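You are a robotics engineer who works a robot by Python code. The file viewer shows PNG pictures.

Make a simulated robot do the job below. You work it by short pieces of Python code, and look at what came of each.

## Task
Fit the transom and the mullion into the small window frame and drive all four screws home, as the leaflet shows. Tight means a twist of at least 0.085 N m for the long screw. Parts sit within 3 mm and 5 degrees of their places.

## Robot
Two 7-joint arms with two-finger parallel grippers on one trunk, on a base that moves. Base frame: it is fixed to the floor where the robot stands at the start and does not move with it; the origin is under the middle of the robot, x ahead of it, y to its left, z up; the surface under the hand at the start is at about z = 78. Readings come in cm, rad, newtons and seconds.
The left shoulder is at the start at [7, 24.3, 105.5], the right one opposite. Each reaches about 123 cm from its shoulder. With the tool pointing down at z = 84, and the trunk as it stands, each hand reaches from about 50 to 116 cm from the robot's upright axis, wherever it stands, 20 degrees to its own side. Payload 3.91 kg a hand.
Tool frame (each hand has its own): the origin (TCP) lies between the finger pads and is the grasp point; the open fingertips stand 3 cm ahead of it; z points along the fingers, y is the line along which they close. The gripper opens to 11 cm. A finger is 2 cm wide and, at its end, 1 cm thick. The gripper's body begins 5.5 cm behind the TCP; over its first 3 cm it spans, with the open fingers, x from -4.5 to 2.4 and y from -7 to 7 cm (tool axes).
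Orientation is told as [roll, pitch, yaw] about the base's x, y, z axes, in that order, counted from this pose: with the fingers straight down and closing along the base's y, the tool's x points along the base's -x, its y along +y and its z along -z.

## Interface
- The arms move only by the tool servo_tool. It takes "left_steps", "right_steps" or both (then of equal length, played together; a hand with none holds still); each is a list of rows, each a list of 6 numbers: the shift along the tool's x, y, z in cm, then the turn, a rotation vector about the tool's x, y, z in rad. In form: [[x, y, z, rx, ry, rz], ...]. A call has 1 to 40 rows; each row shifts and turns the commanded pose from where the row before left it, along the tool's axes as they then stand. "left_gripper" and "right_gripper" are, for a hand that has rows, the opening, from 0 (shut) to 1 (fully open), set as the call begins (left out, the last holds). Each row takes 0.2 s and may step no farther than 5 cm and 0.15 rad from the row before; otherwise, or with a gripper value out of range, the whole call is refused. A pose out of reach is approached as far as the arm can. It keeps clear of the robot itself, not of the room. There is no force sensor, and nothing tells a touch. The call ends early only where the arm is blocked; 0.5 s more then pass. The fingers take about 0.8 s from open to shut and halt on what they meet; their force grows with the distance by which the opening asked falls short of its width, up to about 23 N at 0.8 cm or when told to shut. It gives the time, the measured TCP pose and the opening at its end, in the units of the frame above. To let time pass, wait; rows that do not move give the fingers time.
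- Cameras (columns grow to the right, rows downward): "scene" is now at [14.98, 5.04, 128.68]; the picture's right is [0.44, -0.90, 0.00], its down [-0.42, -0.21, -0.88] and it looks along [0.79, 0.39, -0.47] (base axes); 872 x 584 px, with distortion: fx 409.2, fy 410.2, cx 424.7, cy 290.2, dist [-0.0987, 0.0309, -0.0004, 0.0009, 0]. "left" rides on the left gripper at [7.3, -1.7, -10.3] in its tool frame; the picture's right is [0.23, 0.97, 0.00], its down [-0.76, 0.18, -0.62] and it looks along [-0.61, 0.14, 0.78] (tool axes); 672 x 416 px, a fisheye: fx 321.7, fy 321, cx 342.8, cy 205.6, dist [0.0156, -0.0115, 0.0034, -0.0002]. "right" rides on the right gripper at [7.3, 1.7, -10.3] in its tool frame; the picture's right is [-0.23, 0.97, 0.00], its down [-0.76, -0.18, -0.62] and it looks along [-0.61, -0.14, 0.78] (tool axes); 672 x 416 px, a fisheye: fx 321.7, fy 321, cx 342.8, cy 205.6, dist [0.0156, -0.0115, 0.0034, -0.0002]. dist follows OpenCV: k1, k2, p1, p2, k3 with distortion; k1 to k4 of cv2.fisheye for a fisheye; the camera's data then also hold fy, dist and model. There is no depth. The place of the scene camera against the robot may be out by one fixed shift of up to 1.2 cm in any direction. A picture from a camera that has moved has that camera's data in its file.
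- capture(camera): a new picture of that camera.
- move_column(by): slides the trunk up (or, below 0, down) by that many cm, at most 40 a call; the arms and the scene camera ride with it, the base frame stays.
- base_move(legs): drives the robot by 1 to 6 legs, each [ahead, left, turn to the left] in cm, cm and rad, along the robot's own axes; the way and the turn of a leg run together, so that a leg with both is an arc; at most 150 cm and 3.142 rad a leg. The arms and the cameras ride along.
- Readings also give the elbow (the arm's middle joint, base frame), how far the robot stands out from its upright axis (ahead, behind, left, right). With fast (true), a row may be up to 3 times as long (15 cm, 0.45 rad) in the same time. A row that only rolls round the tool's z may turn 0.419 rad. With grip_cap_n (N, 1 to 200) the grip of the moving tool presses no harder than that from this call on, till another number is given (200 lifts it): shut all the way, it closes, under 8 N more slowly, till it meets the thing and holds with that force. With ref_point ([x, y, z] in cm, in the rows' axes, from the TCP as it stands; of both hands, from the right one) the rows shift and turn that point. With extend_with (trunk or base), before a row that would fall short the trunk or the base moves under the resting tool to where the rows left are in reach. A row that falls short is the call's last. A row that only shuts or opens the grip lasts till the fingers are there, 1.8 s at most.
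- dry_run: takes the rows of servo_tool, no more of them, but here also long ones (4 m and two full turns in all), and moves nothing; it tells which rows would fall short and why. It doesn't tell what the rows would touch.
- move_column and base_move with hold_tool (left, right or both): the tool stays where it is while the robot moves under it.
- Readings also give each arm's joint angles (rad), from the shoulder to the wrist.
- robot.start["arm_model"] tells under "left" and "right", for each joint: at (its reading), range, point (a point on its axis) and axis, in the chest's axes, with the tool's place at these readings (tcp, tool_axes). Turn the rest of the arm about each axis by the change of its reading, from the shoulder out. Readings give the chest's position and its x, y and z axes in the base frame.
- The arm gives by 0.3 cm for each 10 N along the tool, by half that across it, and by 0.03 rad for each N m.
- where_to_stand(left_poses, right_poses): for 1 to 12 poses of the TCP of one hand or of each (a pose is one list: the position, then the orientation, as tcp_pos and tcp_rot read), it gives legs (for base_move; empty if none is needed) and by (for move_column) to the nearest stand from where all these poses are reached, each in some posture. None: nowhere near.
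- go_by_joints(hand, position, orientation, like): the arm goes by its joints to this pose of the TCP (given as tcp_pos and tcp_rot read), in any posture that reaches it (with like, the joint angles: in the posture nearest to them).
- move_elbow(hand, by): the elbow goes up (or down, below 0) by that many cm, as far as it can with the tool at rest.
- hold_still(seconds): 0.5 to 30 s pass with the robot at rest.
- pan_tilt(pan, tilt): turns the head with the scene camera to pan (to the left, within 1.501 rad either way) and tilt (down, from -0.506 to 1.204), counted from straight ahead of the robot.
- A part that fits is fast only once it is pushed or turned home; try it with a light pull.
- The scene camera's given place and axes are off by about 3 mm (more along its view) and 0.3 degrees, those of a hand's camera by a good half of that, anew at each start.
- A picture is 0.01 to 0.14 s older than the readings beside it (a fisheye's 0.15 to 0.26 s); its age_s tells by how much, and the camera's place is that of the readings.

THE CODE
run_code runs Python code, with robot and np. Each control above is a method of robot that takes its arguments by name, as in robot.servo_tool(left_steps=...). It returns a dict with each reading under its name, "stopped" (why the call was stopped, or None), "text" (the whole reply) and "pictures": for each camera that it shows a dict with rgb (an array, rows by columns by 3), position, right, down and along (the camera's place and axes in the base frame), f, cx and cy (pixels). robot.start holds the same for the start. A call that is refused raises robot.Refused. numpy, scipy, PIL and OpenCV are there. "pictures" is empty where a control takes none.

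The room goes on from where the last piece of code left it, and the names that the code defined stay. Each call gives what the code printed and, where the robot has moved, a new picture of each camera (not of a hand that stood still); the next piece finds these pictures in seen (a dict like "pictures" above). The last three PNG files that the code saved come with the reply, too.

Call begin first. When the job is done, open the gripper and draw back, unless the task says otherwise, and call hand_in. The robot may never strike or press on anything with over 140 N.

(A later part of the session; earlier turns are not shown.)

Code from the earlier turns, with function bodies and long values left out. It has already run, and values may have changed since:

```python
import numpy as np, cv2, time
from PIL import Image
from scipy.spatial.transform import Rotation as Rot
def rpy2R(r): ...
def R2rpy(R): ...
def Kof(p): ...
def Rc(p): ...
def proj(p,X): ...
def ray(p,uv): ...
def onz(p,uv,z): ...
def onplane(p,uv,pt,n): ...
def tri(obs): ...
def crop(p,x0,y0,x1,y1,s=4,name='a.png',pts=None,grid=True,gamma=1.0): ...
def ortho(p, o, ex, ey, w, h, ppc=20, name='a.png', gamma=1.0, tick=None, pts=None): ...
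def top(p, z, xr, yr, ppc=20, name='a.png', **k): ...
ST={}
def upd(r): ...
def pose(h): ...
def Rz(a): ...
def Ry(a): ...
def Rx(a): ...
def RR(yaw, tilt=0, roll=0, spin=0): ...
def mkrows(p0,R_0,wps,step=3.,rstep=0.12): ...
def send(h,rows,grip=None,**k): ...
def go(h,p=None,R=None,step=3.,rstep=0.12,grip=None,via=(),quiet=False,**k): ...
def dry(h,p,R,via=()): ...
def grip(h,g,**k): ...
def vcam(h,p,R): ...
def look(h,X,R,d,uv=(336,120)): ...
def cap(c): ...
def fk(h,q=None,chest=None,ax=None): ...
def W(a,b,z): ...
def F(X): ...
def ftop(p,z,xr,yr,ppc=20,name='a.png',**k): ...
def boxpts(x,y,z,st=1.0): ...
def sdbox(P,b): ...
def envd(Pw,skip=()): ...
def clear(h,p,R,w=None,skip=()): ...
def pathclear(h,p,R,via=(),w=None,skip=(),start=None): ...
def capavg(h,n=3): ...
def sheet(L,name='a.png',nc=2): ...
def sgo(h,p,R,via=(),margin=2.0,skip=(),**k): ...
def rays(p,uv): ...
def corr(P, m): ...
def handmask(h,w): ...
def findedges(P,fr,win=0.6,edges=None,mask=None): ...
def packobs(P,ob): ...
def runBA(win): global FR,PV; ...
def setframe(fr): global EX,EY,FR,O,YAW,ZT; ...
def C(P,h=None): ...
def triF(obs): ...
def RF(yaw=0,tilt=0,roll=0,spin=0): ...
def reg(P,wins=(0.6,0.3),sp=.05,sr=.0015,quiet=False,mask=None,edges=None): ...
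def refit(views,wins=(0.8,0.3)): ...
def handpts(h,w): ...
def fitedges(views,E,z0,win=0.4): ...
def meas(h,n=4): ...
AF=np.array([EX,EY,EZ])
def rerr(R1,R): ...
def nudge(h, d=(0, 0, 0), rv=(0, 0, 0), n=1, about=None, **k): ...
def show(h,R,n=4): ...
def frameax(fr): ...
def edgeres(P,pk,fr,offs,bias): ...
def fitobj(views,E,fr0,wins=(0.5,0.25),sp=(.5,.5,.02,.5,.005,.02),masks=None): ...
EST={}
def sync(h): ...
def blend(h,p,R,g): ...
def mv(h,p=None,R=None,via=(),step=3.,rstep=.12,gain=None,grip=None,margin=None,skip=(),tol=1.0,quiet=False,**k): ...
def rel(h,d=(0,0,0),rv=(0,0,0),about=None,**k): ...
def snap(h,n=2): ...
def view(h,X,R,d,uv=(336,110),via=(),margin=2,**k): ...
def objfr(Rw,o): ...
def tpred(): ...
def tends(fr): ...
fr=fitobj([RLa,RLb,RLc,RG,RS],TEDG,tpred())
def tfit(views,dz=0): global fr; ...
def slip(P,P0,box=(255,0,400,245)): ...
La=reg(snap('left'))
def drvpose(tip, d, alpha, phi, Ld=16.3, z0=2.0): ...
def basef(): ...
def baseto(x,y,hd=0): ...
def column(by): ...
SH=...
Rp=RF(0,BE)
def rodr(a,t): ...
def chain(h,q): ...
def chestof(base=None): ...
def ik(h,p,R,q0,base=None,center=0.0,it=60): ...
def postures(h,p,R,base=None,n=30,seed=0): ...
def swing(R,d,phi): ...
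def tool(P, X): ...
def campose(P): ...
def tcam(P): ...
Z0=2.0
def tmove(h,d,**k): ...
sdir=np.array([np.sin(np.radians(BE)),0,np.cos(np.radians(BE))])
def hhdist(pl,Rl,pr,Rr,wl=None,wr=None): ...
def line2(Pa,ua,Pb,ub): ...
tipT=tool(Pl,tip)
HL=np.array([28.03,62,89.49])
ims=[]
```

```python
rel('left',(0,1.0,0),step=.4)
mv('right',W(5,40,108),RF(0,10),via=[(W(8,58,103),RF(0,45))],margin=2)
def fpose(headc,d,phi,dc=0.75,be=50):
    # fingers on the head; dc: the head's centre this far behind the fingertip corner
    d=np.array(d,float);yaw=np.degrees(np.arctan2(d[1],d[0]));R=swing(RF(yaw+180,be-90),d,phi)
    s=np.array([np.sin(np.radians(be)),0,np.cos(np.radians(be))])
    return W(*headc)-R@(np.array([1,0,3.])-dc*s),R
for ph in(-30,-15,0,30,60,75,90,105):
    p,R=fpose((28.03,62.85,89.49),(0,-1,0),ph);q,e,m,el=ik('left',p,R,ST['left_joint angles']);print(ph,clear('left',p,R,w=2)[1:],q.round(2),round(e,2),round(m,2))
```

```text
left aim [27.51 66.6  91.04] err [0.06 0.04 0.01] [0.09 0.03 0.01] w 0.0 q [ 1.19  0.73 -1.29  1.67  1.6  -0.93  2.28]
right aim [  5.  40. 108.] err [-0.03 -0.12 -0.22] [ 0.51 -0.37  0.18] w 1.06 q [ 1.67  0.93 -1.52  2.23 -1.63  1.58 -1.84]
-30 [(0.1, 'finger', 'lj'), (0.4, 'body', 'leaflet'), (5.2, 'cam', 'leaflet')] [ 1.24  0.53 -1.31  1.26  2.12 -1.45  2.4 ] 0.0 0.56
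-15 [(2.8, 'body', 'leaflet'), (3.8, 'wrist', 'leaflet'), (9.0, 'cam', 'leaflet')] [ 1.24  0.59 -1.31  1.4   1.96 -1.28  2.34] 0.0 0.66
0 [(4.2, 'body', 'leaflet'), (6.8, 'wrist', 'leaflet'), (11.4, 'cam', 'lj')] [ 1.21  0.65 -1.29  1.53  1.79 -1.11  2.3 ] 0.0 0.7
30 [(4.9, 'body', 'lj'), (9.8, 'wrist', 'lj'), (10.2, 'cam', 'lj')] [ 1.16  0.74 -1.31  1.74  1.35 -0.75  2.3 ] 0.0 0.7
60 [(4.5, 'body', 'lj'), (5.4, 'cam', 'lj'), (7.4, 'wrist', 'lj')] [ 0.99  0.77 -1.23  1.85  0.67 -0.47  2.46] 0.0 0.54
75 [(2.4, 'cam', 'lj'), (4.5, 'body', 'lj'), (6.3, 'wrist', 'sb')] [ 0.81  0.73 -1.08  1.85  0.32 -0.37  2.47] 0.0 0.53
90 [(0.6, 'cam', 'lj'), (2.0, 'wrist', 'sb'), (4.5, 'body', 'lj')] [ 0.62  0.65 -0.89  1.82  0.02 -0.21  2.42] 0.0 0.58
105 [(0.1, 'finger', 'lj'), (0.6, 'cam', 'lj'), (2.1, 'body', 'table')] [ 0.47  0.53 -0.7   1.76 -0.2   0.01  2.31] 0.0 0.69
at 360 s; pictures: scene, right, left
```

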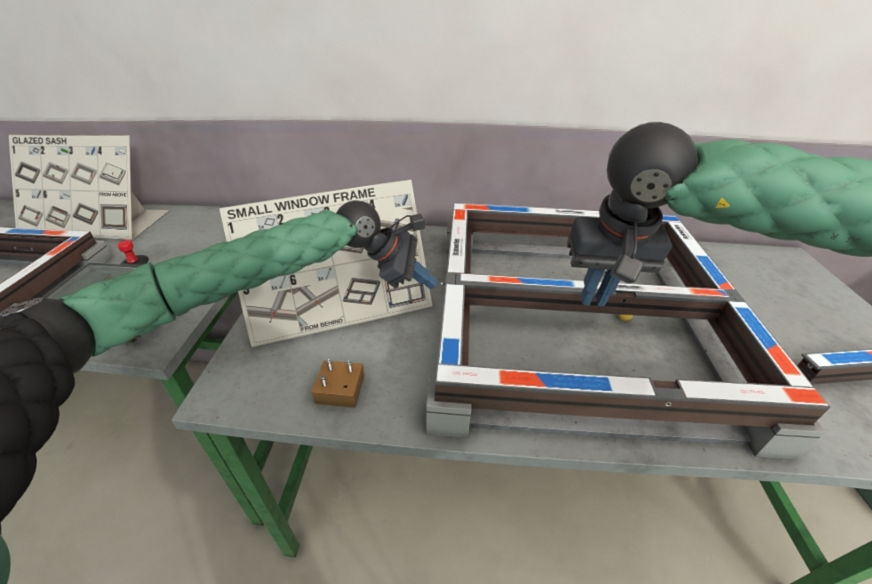

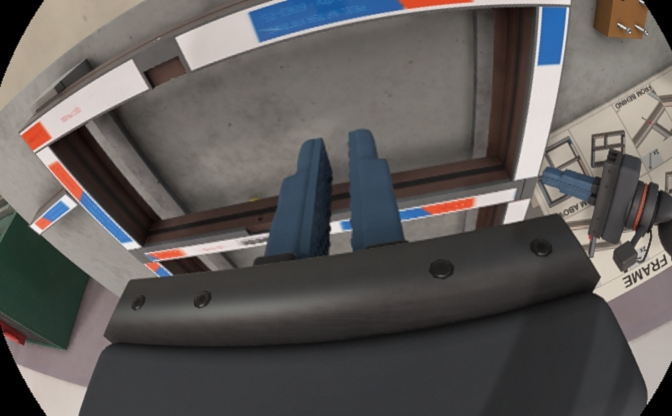

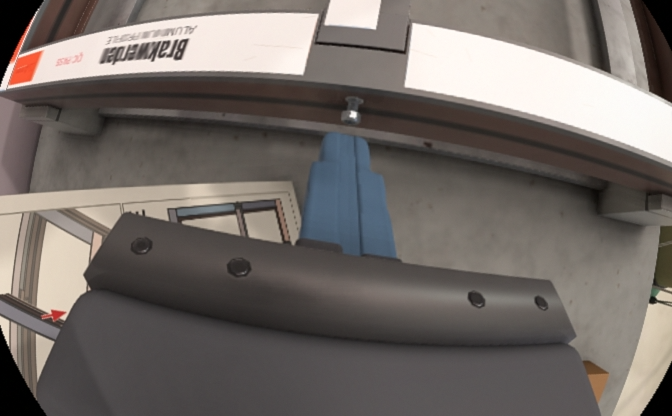

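```python
def fix(h,g=1.0,P=None):
    P=reg(snap(h),quiet=True) if P is None else P
    p,R=campose(P);e=AF@(p-EST[h][0]);er=rerr(R,EST[h][1]);blend(h,p,R,g);return P,e.round(2),er.round(2)
def arc(h,c,d,dphi,adv=0,dstep=5,**k):
    p,R=EST[h];dw=AF.T@np.array(d,float);n=max(1,int(np.ceil(abs(dphi)/dstep)));wps=[]
    for i in range(1,n+1):
        Q=Rot.from_rotvec(dw*np.radians(dphi*i/n)).as_matrix();wps.append((c+Q@(p-c)+dw*adv*i/n,Q@R))
    k.setdefault('gain',0);return mv(h,*wps[-1],via=wps[:-1],step=5,rstep=.149,**k)
grip('left',0.18)
print(fix('left')[1:])
hc=np.array([28.03,63.9,89.49]);DL=(0,-1,0)
sT=np.array([1,0,3.])-0.75*sdir
mv('left',*fpose(hc,DL,15),gain=0)
for dphi in(-30,30,30,25,-55):
    arc('left',W(*hc),DL,dphi,quiet=True)
    P=reg(snap('left'),quiet=True);p,R=campose(P);pm,Rm=pose('left')
    print(dphi,P['nobs'],'cam',(F(p+R@sT)-hc).round(2),rerr(R,EST['left'][1]).round(2),'reading',(F(pm+Rm@sT)-hc).round(2),np.round(ST['left_joint angles'],2),F(ST['left_elbow']).round(0))
```

```text
left width 2.01
(array([ 0.06, -0.02, -0.05]), array([ 0.08,  0.15, -0.11]))
left aim [27.6  65.84 91.09] err [0.14 0.09 0.11] [ 0.22 -0.3   0.  ] w 2.01 q [ 1.19  0.72 -1.29  1.67  1.58 -0.93  2.29]
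-30 56 cam [-0.05 -0.04  0.08] [-0.15 -0.21  0.21] reading [-0.04  0.13 -0.03] [ 1.23  0.61 -1.28  1.43  1.95 -1.28  2.35] [ -7. 110. 105.]
30 43 cam [-0.01  0.02  0.05] [ 0.1  -0.22  0.06] reading [-0.01  0.14  0.16] [ 1.19  0.72 -1.29  1.67  1.58 -0.93  2.29] [-11. 115. 104.]
30 28 cam [-0.02 -0.    0.14] [ 0.01 -0.25 -0.17] reading [-0.07 -0.06  0.13] [ 1.11  0.79 -1.3   1.84  1.04 -0.6   2.37] [-14. 118. 102.]
25 23 cam [0.13 0.04 0.17] [ 0.27 -0.18 -0.03] reading [0.19 0.06 0.25] [ 0.86  0.76 -1.1   1.87  0.46 -0.42  2.43] [-19. 117.  94.]
-55 43 cam [-0.1  -0.01  0.18] [ 0.09 -0.29 -0.26] reading [0.08 0.05 0.21] [ 1.23  0.72 -1.34  1.67  1.61 -0.91  2.28] [-11. 115. 106.]
at 374 s; pictures: scene, left
```

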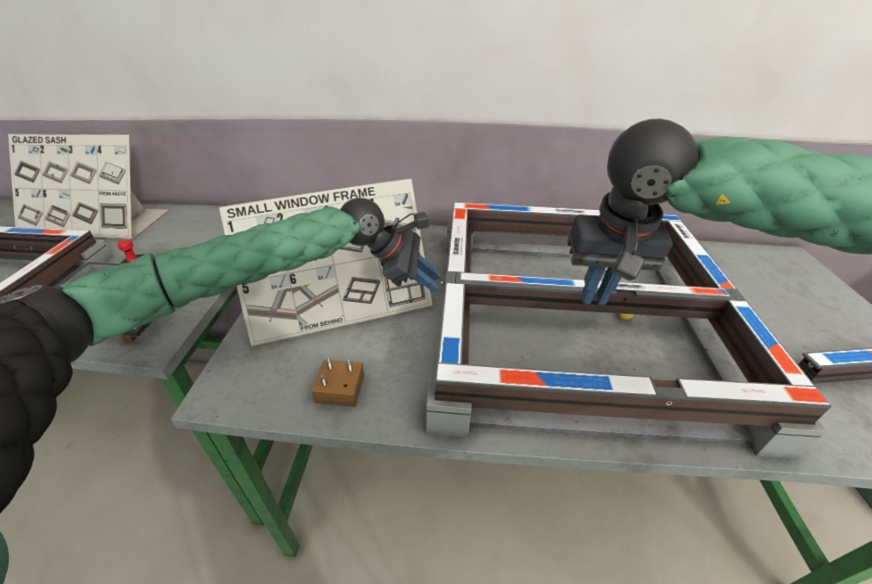

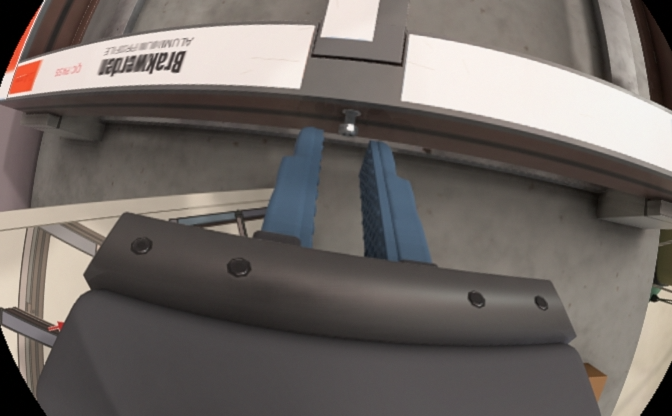

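```python
def lookhead():
    P=reg(snap('left',3),quiet=True);return P,ftop(P,89.5,(27,29),(61.3,64),150,None,gamma=.6,tick=.5)
Pa,ia=lookhead();fix('left',.7,Pa)
def fstroke(yh,dc=.55,push=.08,cap_=12,ph0=-15,ph1=70,adv=0):
    hc=np.array([28.03,yh,89.49])
    mv('left',*fpose(hc,DL,ph0,dc),gain=0,quiet=True,step=.5)
    grip('left',0.0,grip_cap_n=cap_);w0=ST['left_grip_width']
    rel('left',(0,-push,0),quiet=True)
    e,er=arc('left',W(*hc),DL,ph1-ph0,adv=adv,quiet=True);w1=ST['left_grip_width']
    grip('left',0.16)
    rel('left',(0,push+adv+.15,0),quiet=True)
    arc('left',W(*hc),DL,ph0-ph1,dstep=8,quiet=True)
    print('stroke',w0,w1,e.round(2),er.round(2))
arc('left',W(*hc),DL,-30,quiet=True)
for i in range(4): fstroke(62.85)
rel('left',(0,.7,0),quiet=True);arc('left',W(*hc),DL,30,quiet=True)
Pb,ib=lookhead();print(fix('left',.7,Pb)[1:])
Image.fromarray(np.vstack([ia,ib])).save('a.png')
```

```text
left width 0.8
left width 1.79
stroke 0.8 0.79 [-0.02  0.13  0.18] [ 0.13  0.1  -0.07]
left width 0.81
left width 1.8
stroke 0.81 0.81 [-0.13 -0.05  0.06] [0.05 0.38 0.24]
left width 0.83
left width 1.82
stroke 0.83 0.79 [-0.23  0.23  0.31] [ 0.09  0.42 -0.01]
left width 0.77
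left width 1.86
stroke 0.77 0.0 [-0.39  0.28  0.7 ] [-0.22  0.31  0.23]
(array([-0.14,  0.16,  0.53]), array([-0.45,  0.43,  0.43]))
at 420 s; pictures: scene, left, a.png
```

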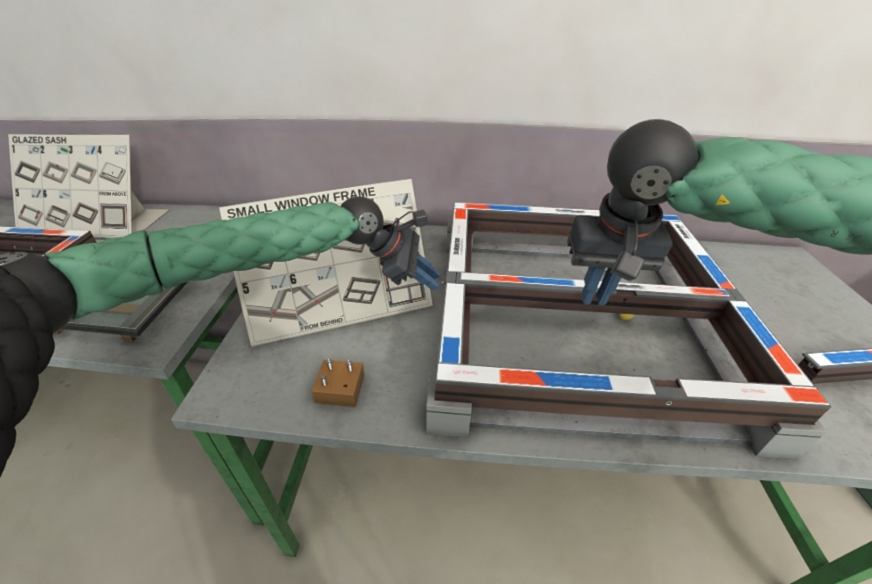

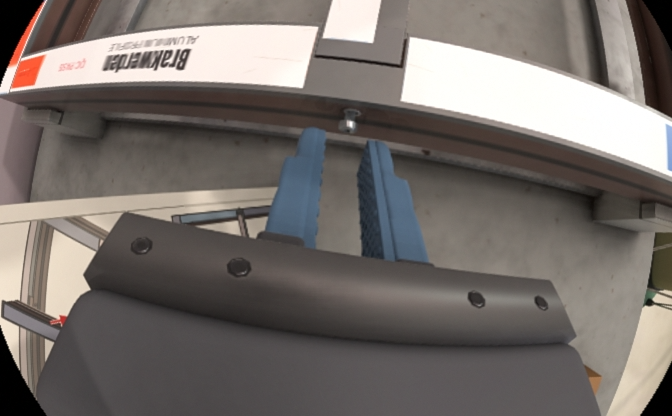

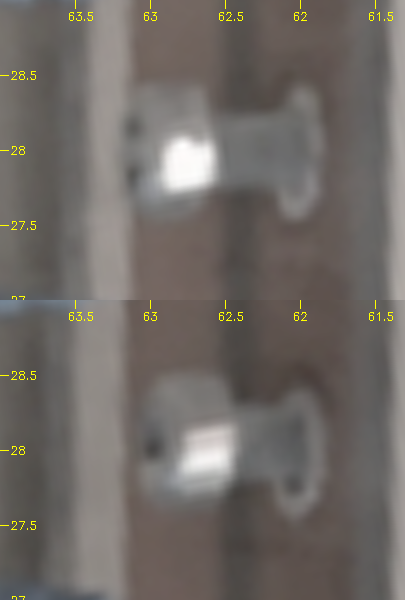

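```python
hc=np.array([28.03,65.5,89.49])
mv('left',*fpose(hc,DL,15),gain=0,quiet=True)
def chk(tag):
    P=reg(snap('left',1),quiet=True);p,R=campose(P);print(tag,(F(p+R@sT)-hc).round(2),rerr(R,EST['left'][1]).round(2),np.round(ST['left_joint angles'],2),F(ST['left_elbow']).round(0),ST['chest position'][2])
chk('start')
for i in range(2):
    arc('left',W(*hc),DL,50,quiet=True);arc('left',W(*hc),DL,-50,quiet=True);chk('own arcs')
def arc2(h,c,d,dphi,adv=0,dstep=5,**k):
    p,R=EST[h];dw=AF.T@np.array(d,float);n=max(1,int(np.ceil(abs(dphi)/dstep)));dt=R.T@dw
    rows=[[float(x) for x in np.r_[dt*adv/n,dt*np.radians(dphi)/n]]]*n
    r=upd(robot.servo_tool(**{h+'_steps':rows},ref_point=[float(x) for x in R.T@(c-p)],**k))
    if r.get('stopped') or 'short by' in r['text']: sync(h);print(r['text']);raise RuntimeError('ended early')
    Q=Rot.from_rotvec(dw*np.radians(dphi)).as_matrix();EST[h]=(c+Q@(p-c)+dw*adv,Q@R)
    pm,Rm=pose(h);return AF@(pm-EST[h][0]),rerr(Rm,EST[h][1])
for i in range(2):
    arc2('left',W(*hc),DL,50);arc2('left',W(*hc),DL,-50);chk('ref arcs')
for i in range(2):
    for j in range(3): rel('left',(0,.3,0),quiet=True);rel('left',(0,-.3,0),quiet=True)
    chk('6 small')
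for i in range(2):
    grip('left',0.0);grip('left',0.16);chk('grip')
```

```text
start [-0.09  0.13  0.19] [ 0.14 -0.06 -0.02] [ 1.35  0.76 -1.51  1.67  1.72 -0.82  2.25] [-10. 117. 111.] 119.45
own arcs [-0.11 -0.08  0.21] [0.02 0.23 0.16] [ 1.38  0.76 -1.56  1.67  1.74 -0.79  2.25] [-10. 117. 112.] 119.49
own arcs [-0.18 -0.01  0.35] [-0.18  0.09  0.05] [ 1.43  0.76 -1.61  1.68  1.78 -0.76  2.24] [-10. 117. 113.] 119.12
ref arcs [-0.22 -0.06  0.32] [-0.15  0.    0.02] [ 1.42  0.76 -1.6   1.68  1.77 -0.76  2.24] [-10. 117. 113.] 119.24
ref arcs [-0.15 -0.01  0.37] [0.05 0.12 0.13] [ 1.4   0.76 -1.57  1.67  1.76 -0.78  2.25] [-10. 117. 113.] 119.13
6 small [-0.22  0.    0.37] [0.12 0.18 0.07] [ 1.4   0.76 -1.57  1.68  1.76 -0.78  2.25] [-10. 117. 112.] 119.13
6 small [-0.16  0.04  0.36] [0.1  0.19 0.08] [ 1.4   0.76 -1.57  1.67  1.75 -0.79  2.25] [-10. 117. 112.] 119.13
left width 0.0
left width 1.78
grip [-0.21 -0.01  0.31] [ 0.1  -0.09  0.03] [ 1.4   0.76 -1.57  1.68  1.75 -0.78  2.25] [-10. 117. 112.] 119.13
left width 0.0
left width 1.8
grip [-0.16 -0.01  0.32] [0.19 0.1  0.05] [ 1.4   0.76 -1.57  1.67  1.75 -0.79  2.25] [-10. 117. 112.] 119.13
at 455 s; pictures: scene, left
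```

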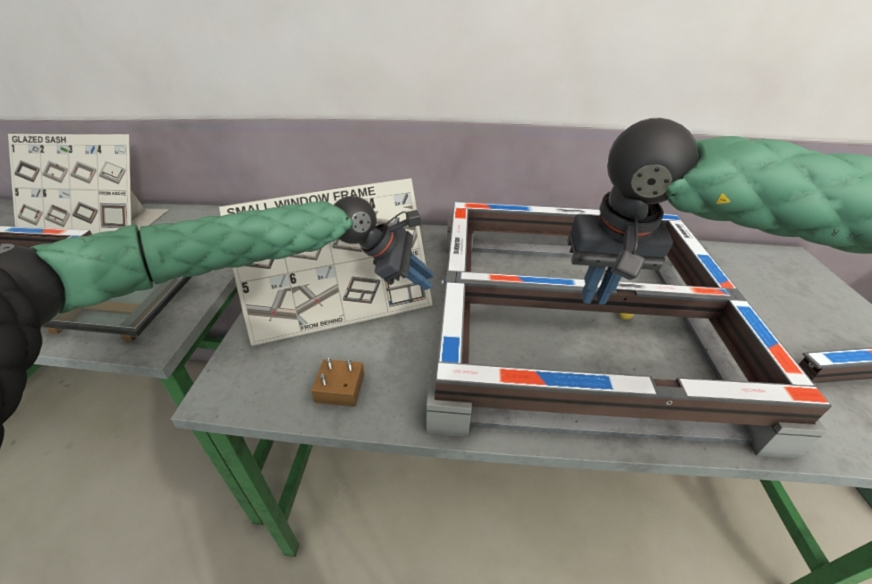

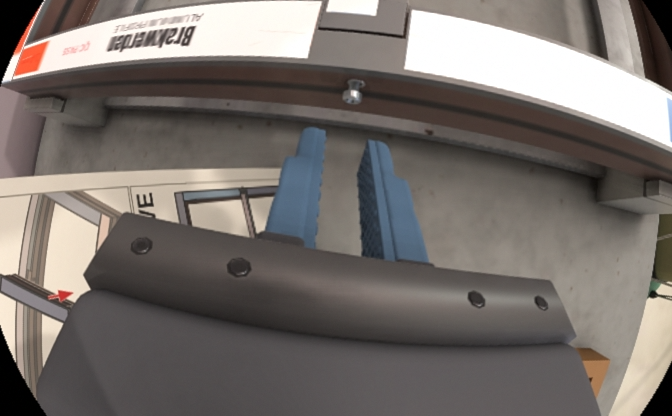

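```python
def mkrows(p0,R_0,wps,step=3.,rstep=0.12):
    rows=[];p=np.array(p0,float);R=R_0;pa=p.copy();Ra=R
    for (p1,R1) in wps:
        p1=np.array(p1,float);rv=Rot.from_matrix(Ra.T@R1).as_rotvec()
        n=max(1,int(np.ceil(np.linalg.norm(p1-pa)/min(step,14.9 if step>5 else 4.95))),int(np.ceil(np.linalg.norm(rv)/min(rstep,.44 if rstep>.2 else .147))))
        for i in range(1,n+1):
            pi=pa+(p1-pa)*i/n;Rn=Ra@Rot.from_rotvec(rv*i/n).as_matrix()
            d=np.round(R.T@(pi-p),2);w=np.round(Rot.from_matrix(R.T@Rn).as_rotvec(),3)
            rows.append([float(x) for x in np.r_[d,w]]);p=p+R@d;R=R@Rot.from_rotvec(w).as_matrix()
        pa=p1;Ra=R1
    return rows
chk('start')
for i in range(3):
    arc('left',W(*hc),DL,50,quiet=True);arc('left',W(*hc),DL,-50,quiet=True);chk('own arcs')
```

```text
start [-0.16 -0.01  0.32] [0.18 0.12 0.02] [ 1.4   0.76 -1.57  1.67  1.75 -0.79  2.25] [-10. 117. 112.] 119.13
own arcs [-0.17 -0.08  0.35] [0.24 0.28 0.05] [ 1.45  0.76 -1.63  1.68  1.79 -0.75  2.24] [-10. 117. 114.] 119.14
own arcs [-0.19 -0.05  0.33] [-0.04  0.03  0.22] [ 1.42  0.76 -1.6   1.68  1.77 -0.76  2.24] [-10. 117. 113.] 119.23
own arcs [-0.19  0.    0.38] [ 0.05 -0.04  0.11] [ 1.4   0.76 -1.57  1.68  1.76 -0.78  2.25] [-10. 117. 112.] 118.95
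at 472 s; pictures: scene
```

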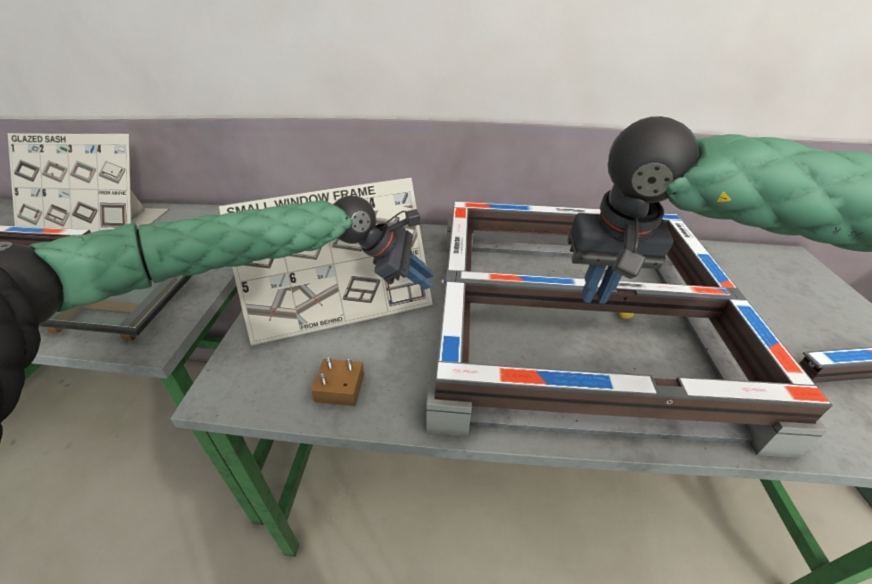

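```python
def fstroke(h,H,d,yh,corner,push=.05,cap_=15,ph0=-15,ph1=70,adv=0.03,be=50):
    # H: the hole on the face, yh: the head's centre out of the face, corner: the fingertip corner out of the face
    d=np.array(d,float);hc=H-d*yh
    mv(h,*fpose(hc-d*.25,d,ph0,yh-corner,be),gain=0,quiet=True,step=.5)
    P,e0,er0=fix(h,.8)
    mv(h,*fpose(hc,d,ph0,yh-corner,be),gain=0,quiet=True,step=.5)
    upd(robot.servo_tool(**{h+'_steps':[[0]*6],h+'_gripper':0.0},grip_cap_n=cap_));w0=ST[h+'_grip_width']
    if push: rel(h,d*push,quiet=True)
    e,er=arc(h,W(*hc),d,ph1-ph0,adv=adv,quiet=True);w1=ST[h+'_grip_width']
    upd(robot.servo_tool(**{h+'_steps':[[0]*6],h+'_gripper':0.16}))
    rel(h,-d*(push+adv+.25),quiet=True)
    arc(h,W(*hc),d,ph0-ph1,dstep=8,quiet=True)
    print('stroke fix',e0,'w',w0,w1,'end',e.round(2),er.round(2))
    return P
def headimg(P,H,d,ppc=150):
    d=np.array(d,float);dw=AF.T@d;c=np.array(P['position'])-W(*H);n=c-dw*(c@dw);n/=np.linalg.norm(n)
    return ortho(P,W(*H),-dw,np.cross(n,dw),(-.5,1.6),(-.7,.7),ppc,None,gamma=.6,tick=.5)
fix('left');mv('left',*fpose(HL+[0,2,0],DL,15),gain=0,quiet=True);arc('left',W(*HL),DL,-30,quiet=True)
ims=[]
for i in range(5):
    P=fstroke('left',HL,DL,.65-.035*i,.18);ims.append(headimg(P,HL,DL))
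ims.append(headimg(reg(snap('left'),quiet=True),HL,DL))
Image.fromarray(np.vstack([np.hstack(ims[:3]),np.hstack(ims[3:])])).save('a.png')
```

```text
stroke fix [-0.01  0.01  0.01] w 0.84 0.84 end [ 0.22  0.16 -0.18] [ 0.22 -0.25 -0.36]
stroke fix [0.05 0.01 0.  ] w 0.81 0.81 end [ 0.13 -0.05 -0.1 ] [ 0.37  0.13 -0.05]
stroke fix [-0.09  0.01 -0.  ] w 0.83 0.84 end [ 0.12  0.05 -0.13] [ 0.38 -0.31 -0.43]
stroke fix [ 0.08 -0.   -0.07] w 0.81 0.81 end [-0.03  0.07 -0.04] [ 0.35 -0.08 -0.58]
stroke fix [-0.01  0.01  0.  ] w 0.8 0.81 end [0.04 0.06 0.06] [ 0.51 -0.06 -0.44]
at 535 s; pictures: scene, left, a.png
```

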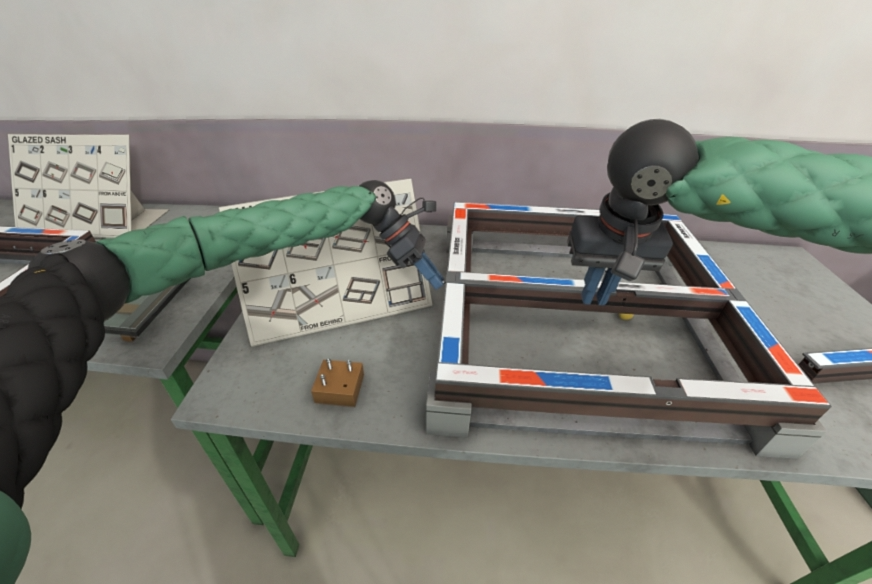

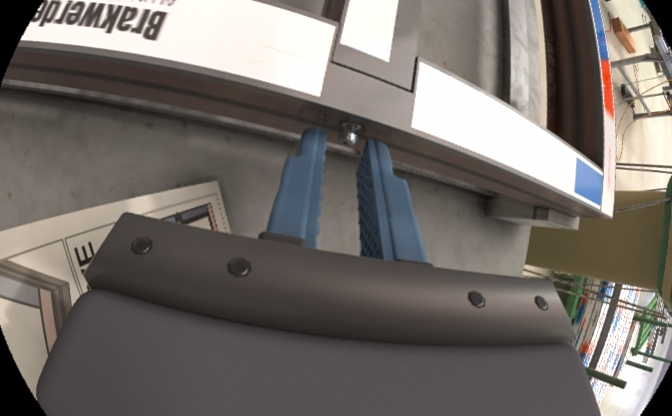

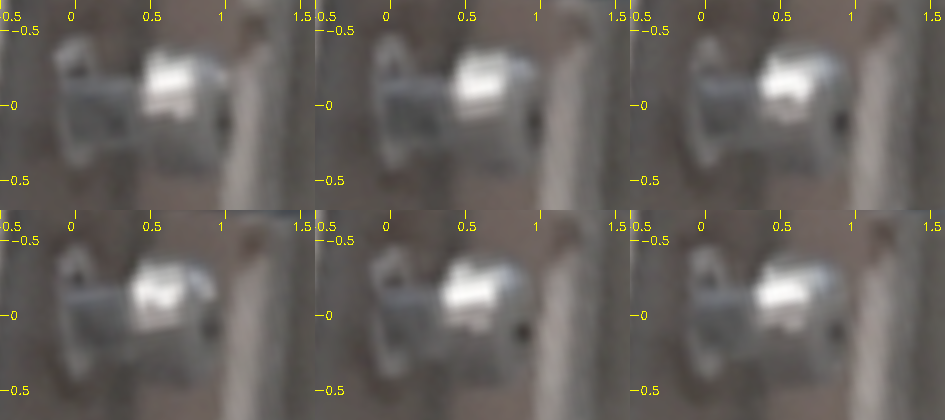

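```python
t=time.time();ims=[]
for i in range(6):
    P=fstroke('left',HL,DL,.55-.03*i,.14,cap_=23,push=.04,adv=.02);ims.append(headimg(P,HL,DL))
ims=ims[1:]+[headimg(reg(snap('left'),quiet=True),HL,DL)]
Image.fromarray(np.vstack([np.hstack(ims[:3]),np.hstack(ims[3:])])).save('a.png');print(time.time()-t)
```

```text
stroke fix [ 0.08  0.02 -0.01] w 0.82 0.82 end [-0.02  0.07  0.03] [ 0.29  0.4  -0.55]
stroke fix [-0.09 -0.08  0.04] w 0.76 0.77 end [ 0.01  0.08 -0.01] [ 0.54  0.07 -0.23]
stroke fix [ 0.02  0.05 -0.03] w 0.8 0.8 end [0.18 0.06 0.06] [ 0.4  -0.11 -0.41]
stroke fix [-0.05  0.06 -0.02] w 0.8 0.8 end [ 0.   -0.01  0.01] [ 0.45 -0.22 -0.17]
stroke fix [ 0.03 -0.01 -0.01] w 0.8 0.8 end [0.09 0.12 0.07] [ 0.51 -0.06 -0.09]
stroke fix [-0.02  0.01  0.12] w 0.79 0.79 end [ 0.13 -0.01 -0.02] [ 0.18 -0.01 -0.4 ]
87.68794894218445
at 605 s; pictures: scene, a.png
```

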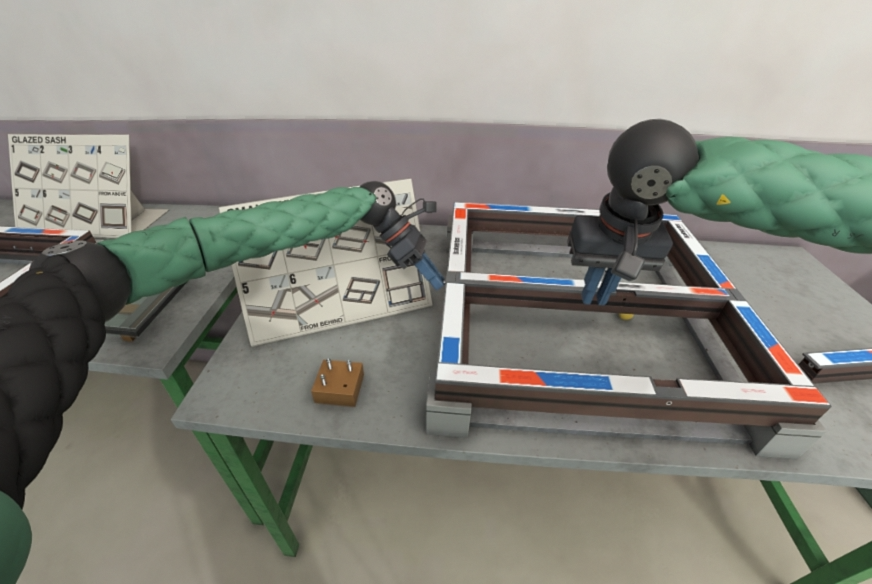

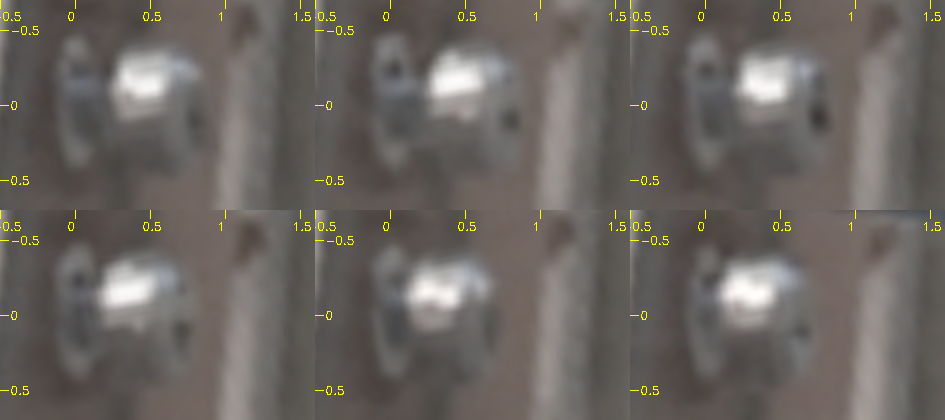

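```python
ims=[]
for i in range(4):
    P=fstroke('left',HL,DL,.35-.03*i,.11,cap_=23,push=.02,adv=.02);ims.append(headimg(P,HL,DL))
ims=ims+[headimg(reg(snap('left'),quiet=True),HL,DL)]
Image.fromarray(np.vstack([np.hstack(ims[:3]),np.hstack(ims[3:]+[ims[0]*0])])).save('a.png')
```

```text
stroke fix [ 0.04 -0.01 -0.03] w 0.8 0.79 end [ 0.01  0.   -0.07] [ 0.02  0.33 -0.38]
stroke fix [-0.05 -0.03  0.03] w 0.76 0.8 end [ 0.1   0.07 -0.02] [ 0.28 -0.16 -0.33]
stroke fix [0.   0.03 0.04] w 0.83 0.82 end [ 0.11 -0.01 -0.01] [ 0.58 -0.25 -0.07]
stroke fix [-0.02 -0.04  0.01] w 0.81 0.81 end [ 0.12  0.09 -0.03] [ 0.31 -0.04 -0.24]
at 648 s; pictures: scene, a.png
```

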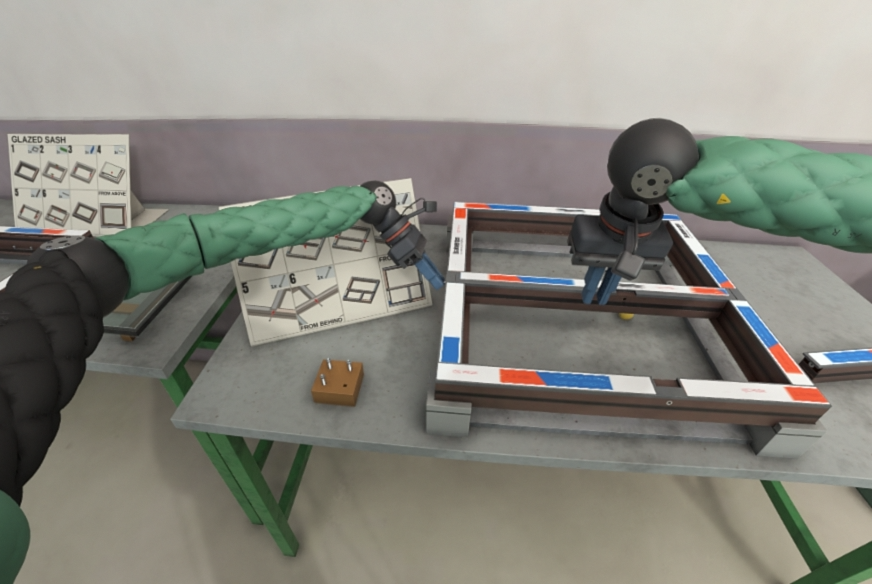

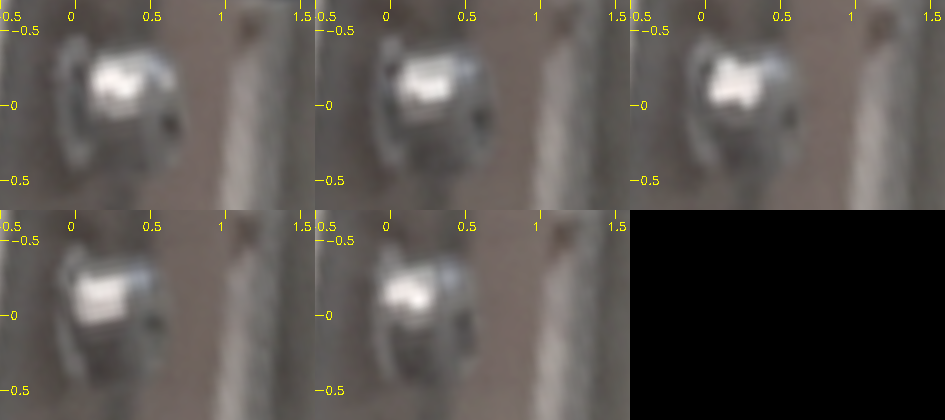

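```python
ims=[]
for i in range(3):
    P=fstroke('left',HL,DL,.22,.10,cap_=23,push=.02,adv=.0);ims.append(headimg(P,HL,DL,200))
ims=ims+[headimg(reg(snap('left'),quiet=True),HL,DL,200)]
Image.fromarray(np.vstack([np.hstack(ims[:2]),np.hstack(ims[2:])])).save('a.png')
```

```text
stroke fix [-0.03  0.   -0.02] w 0.78 0.79 end [ 0.1  -0.08 -0.04] [ 0.29  0.12 -0.38]
stroke fix [ 0.12 -0.01 -0.1 ] w 0.76 0.76 end [ 0.11  0.03 -0.12] [ 0.78 -0.27 -0.26]
stroke fix [-0.02  0.03  0.01] w 0.75 0.79 end [0.1  0.17 0.11] [ 0.11 -0.02 -0.33]
at 684 s; pictures: scene, a.png
```

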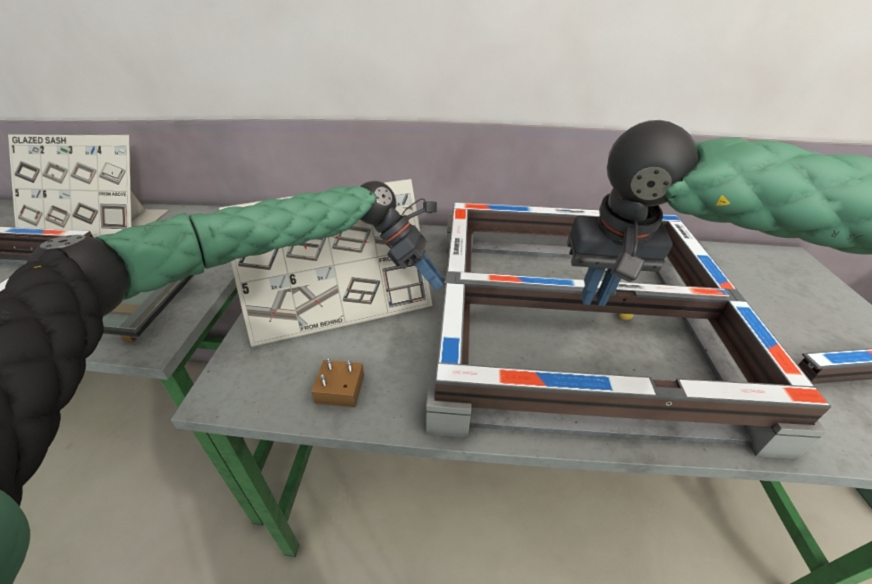

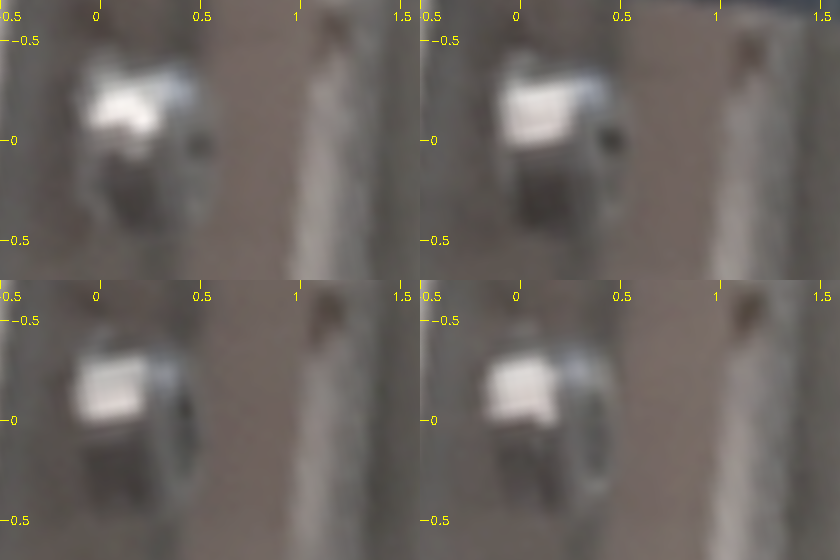

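```python
ims=[]
for i in range(3):
    P=fstroke('left',HL,DL,.2,.09,cap_=23,push=.02,adv=.0);ims.append(headimg(P,HL,DL,200))
ims=ims+[headimg(reg(snap('left'),quiet=True),HL,DL,200)]
Image.fromarray(np.vstack([np.hstack(ims[:2]),np.hstack(ims[2:])])).save('a.png');print(F(P['position']))
```

```text
stroke fix [-0.03  0.01  0.  ] w 0.72 0.73 end [0.11 0.04 0.13] [ 0.03 -0.03 -0.32]
stroke fix [-0.03 -0.03 -0.01] w 0.76 0.76 end [0.25 0.07 0.02] [ 0.74  0.05 -0.14]
stroke fix [ 0.07 -0.02  0.07] w 0.76 0.01 end [0.21 0.08 0.07] [ 0.02  0.05 -0.1 ]
[ 33.356  66.044 102.828]
at 717 s; pictures: scene, a.png
```

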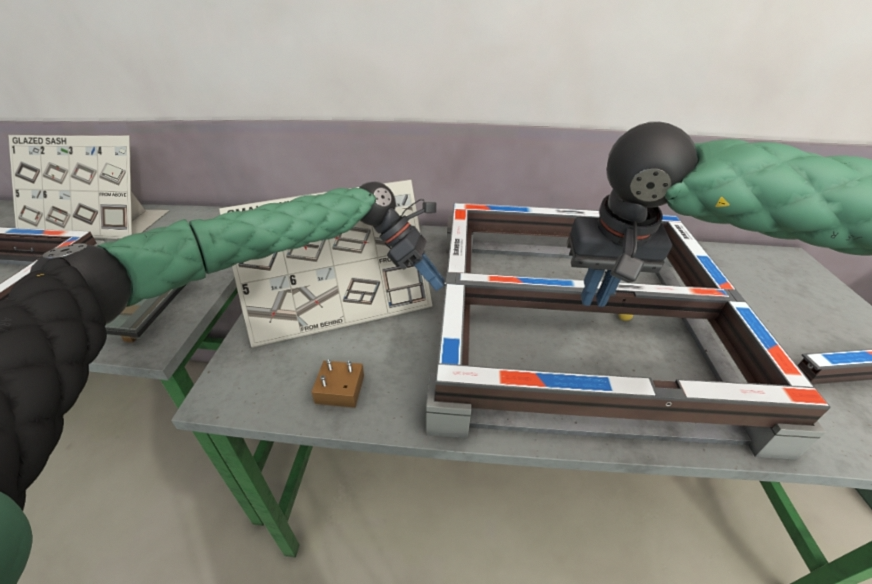

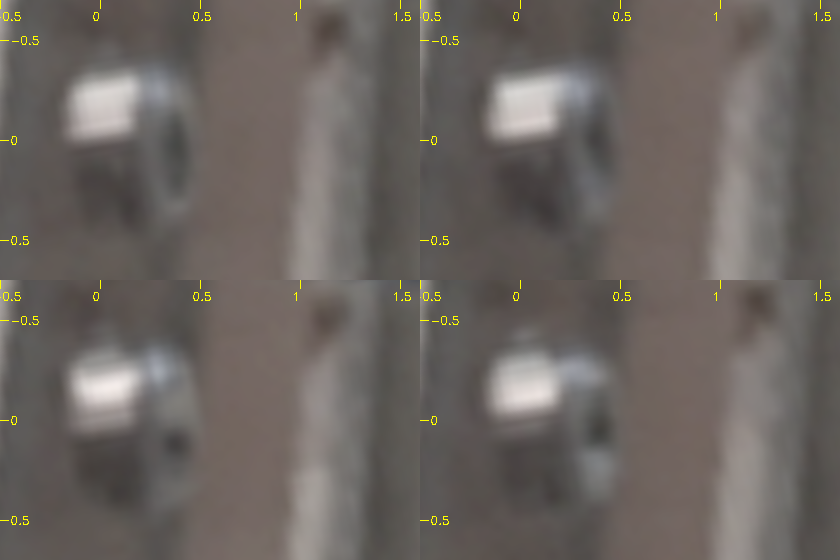

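```python
print('before',F(frameax(fr)[0]+frameax(fr)[1]@[-1.85,-6.17,0]))
a=ftop(La,91.04,(24.5,31.5),(56,64),70,None,gamma=.8)
rel('left',(0,2,1),quiet=True);arc('left',W(*HL),DL,30,quiet=True)
P=reg(snap('left',3));b=ftop(P,91.04,(24.5,31.5),(56,64),70,None,gamma=.8)
Image.fromarray(np.hstack([a,b])).save('a.png')
crop(P,325,70,385,130,14,'b.png',gamma=.6)
```

```text
before [27.996 59.854 91.056]
reg n 47 med 0.04 shift F [-0.1   0.04 -0.07] turn [-0.01 -0.07  0.07]
at 720 s; pictures: scene, left, a.png, b.png
```

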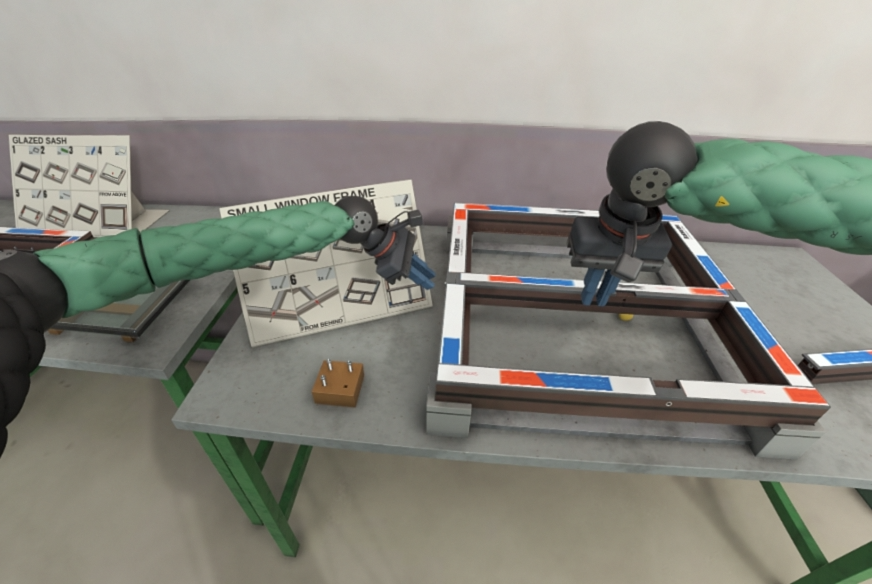

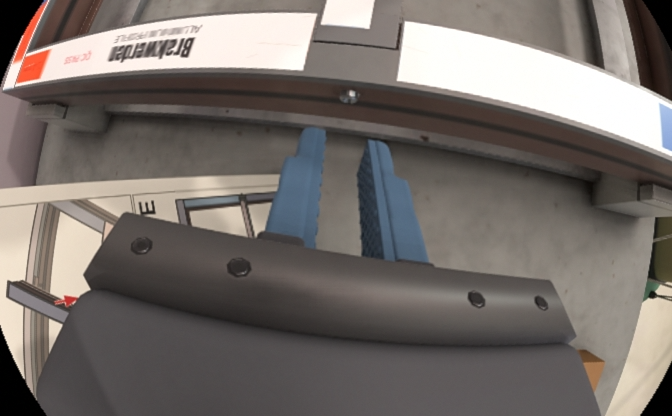

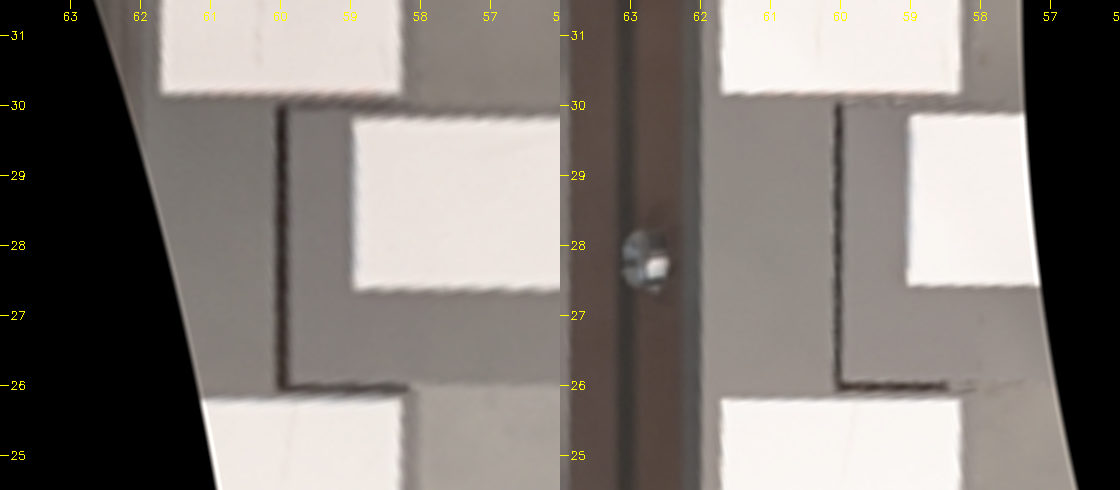

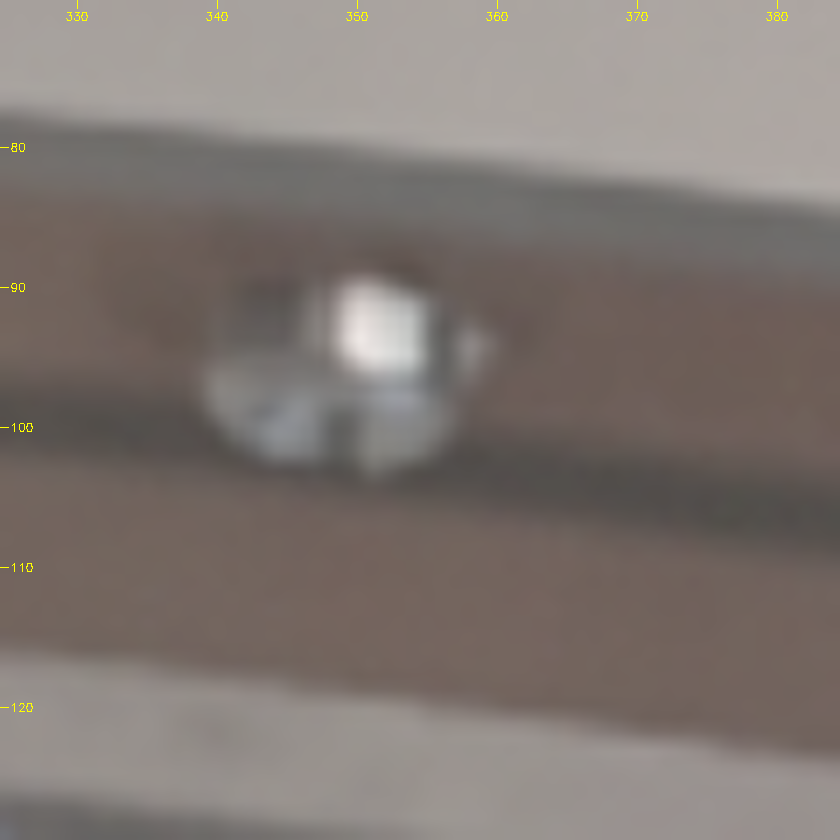

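```python
mv('left',W(2,112,118),RF(0,0),via=[(W(20,68,100),swing(RF(90,-40),DL,15)),(W(10,75,112),RF(45,-10))],margin=1.5)
def pickscrew_hover(h,i,via):
    pp=W(*SH[i])-Rp@[0,0,Z0]
    mv(h,pp+[0,0,4],Rp,via=via,margin=1,grip=0.22,grip_cap_n=200)
    P=C(snap(h));print(tool(P,W(*SH[i])),F(ST[h+'_elbow']))
    crop(P,230,0,430,190,5,'a.png',pts=proj(P,[W(*x) for x in SH]));return P
P=pickscrew_hover('right',1,[(W(4,65,104),RF(0,25)),(W(3,80,98),RF(0,42))])
```

```text
left aim [  2. 112. 118.] err [ 0.12 -0.04 -0.03] [ 0.17 -0.23 -0.37] w 1.79 q [ 1.76  1.43 -1.42  2.    1.73 -1.86  0.59]
right aim [ 3.56 83.01 88.83] err [ 0.   -0.02 -0.13] [ 0.11  0.27 -0.12] w 2.44 q [ 1.54  0.01 -1.91  1.94 -2.52  1.66 -1.09]
[2.851 0.261 4.515] [  2.935  36.904 116.84 ]
at 731 s; pictures: scene, right, left, a.png
```

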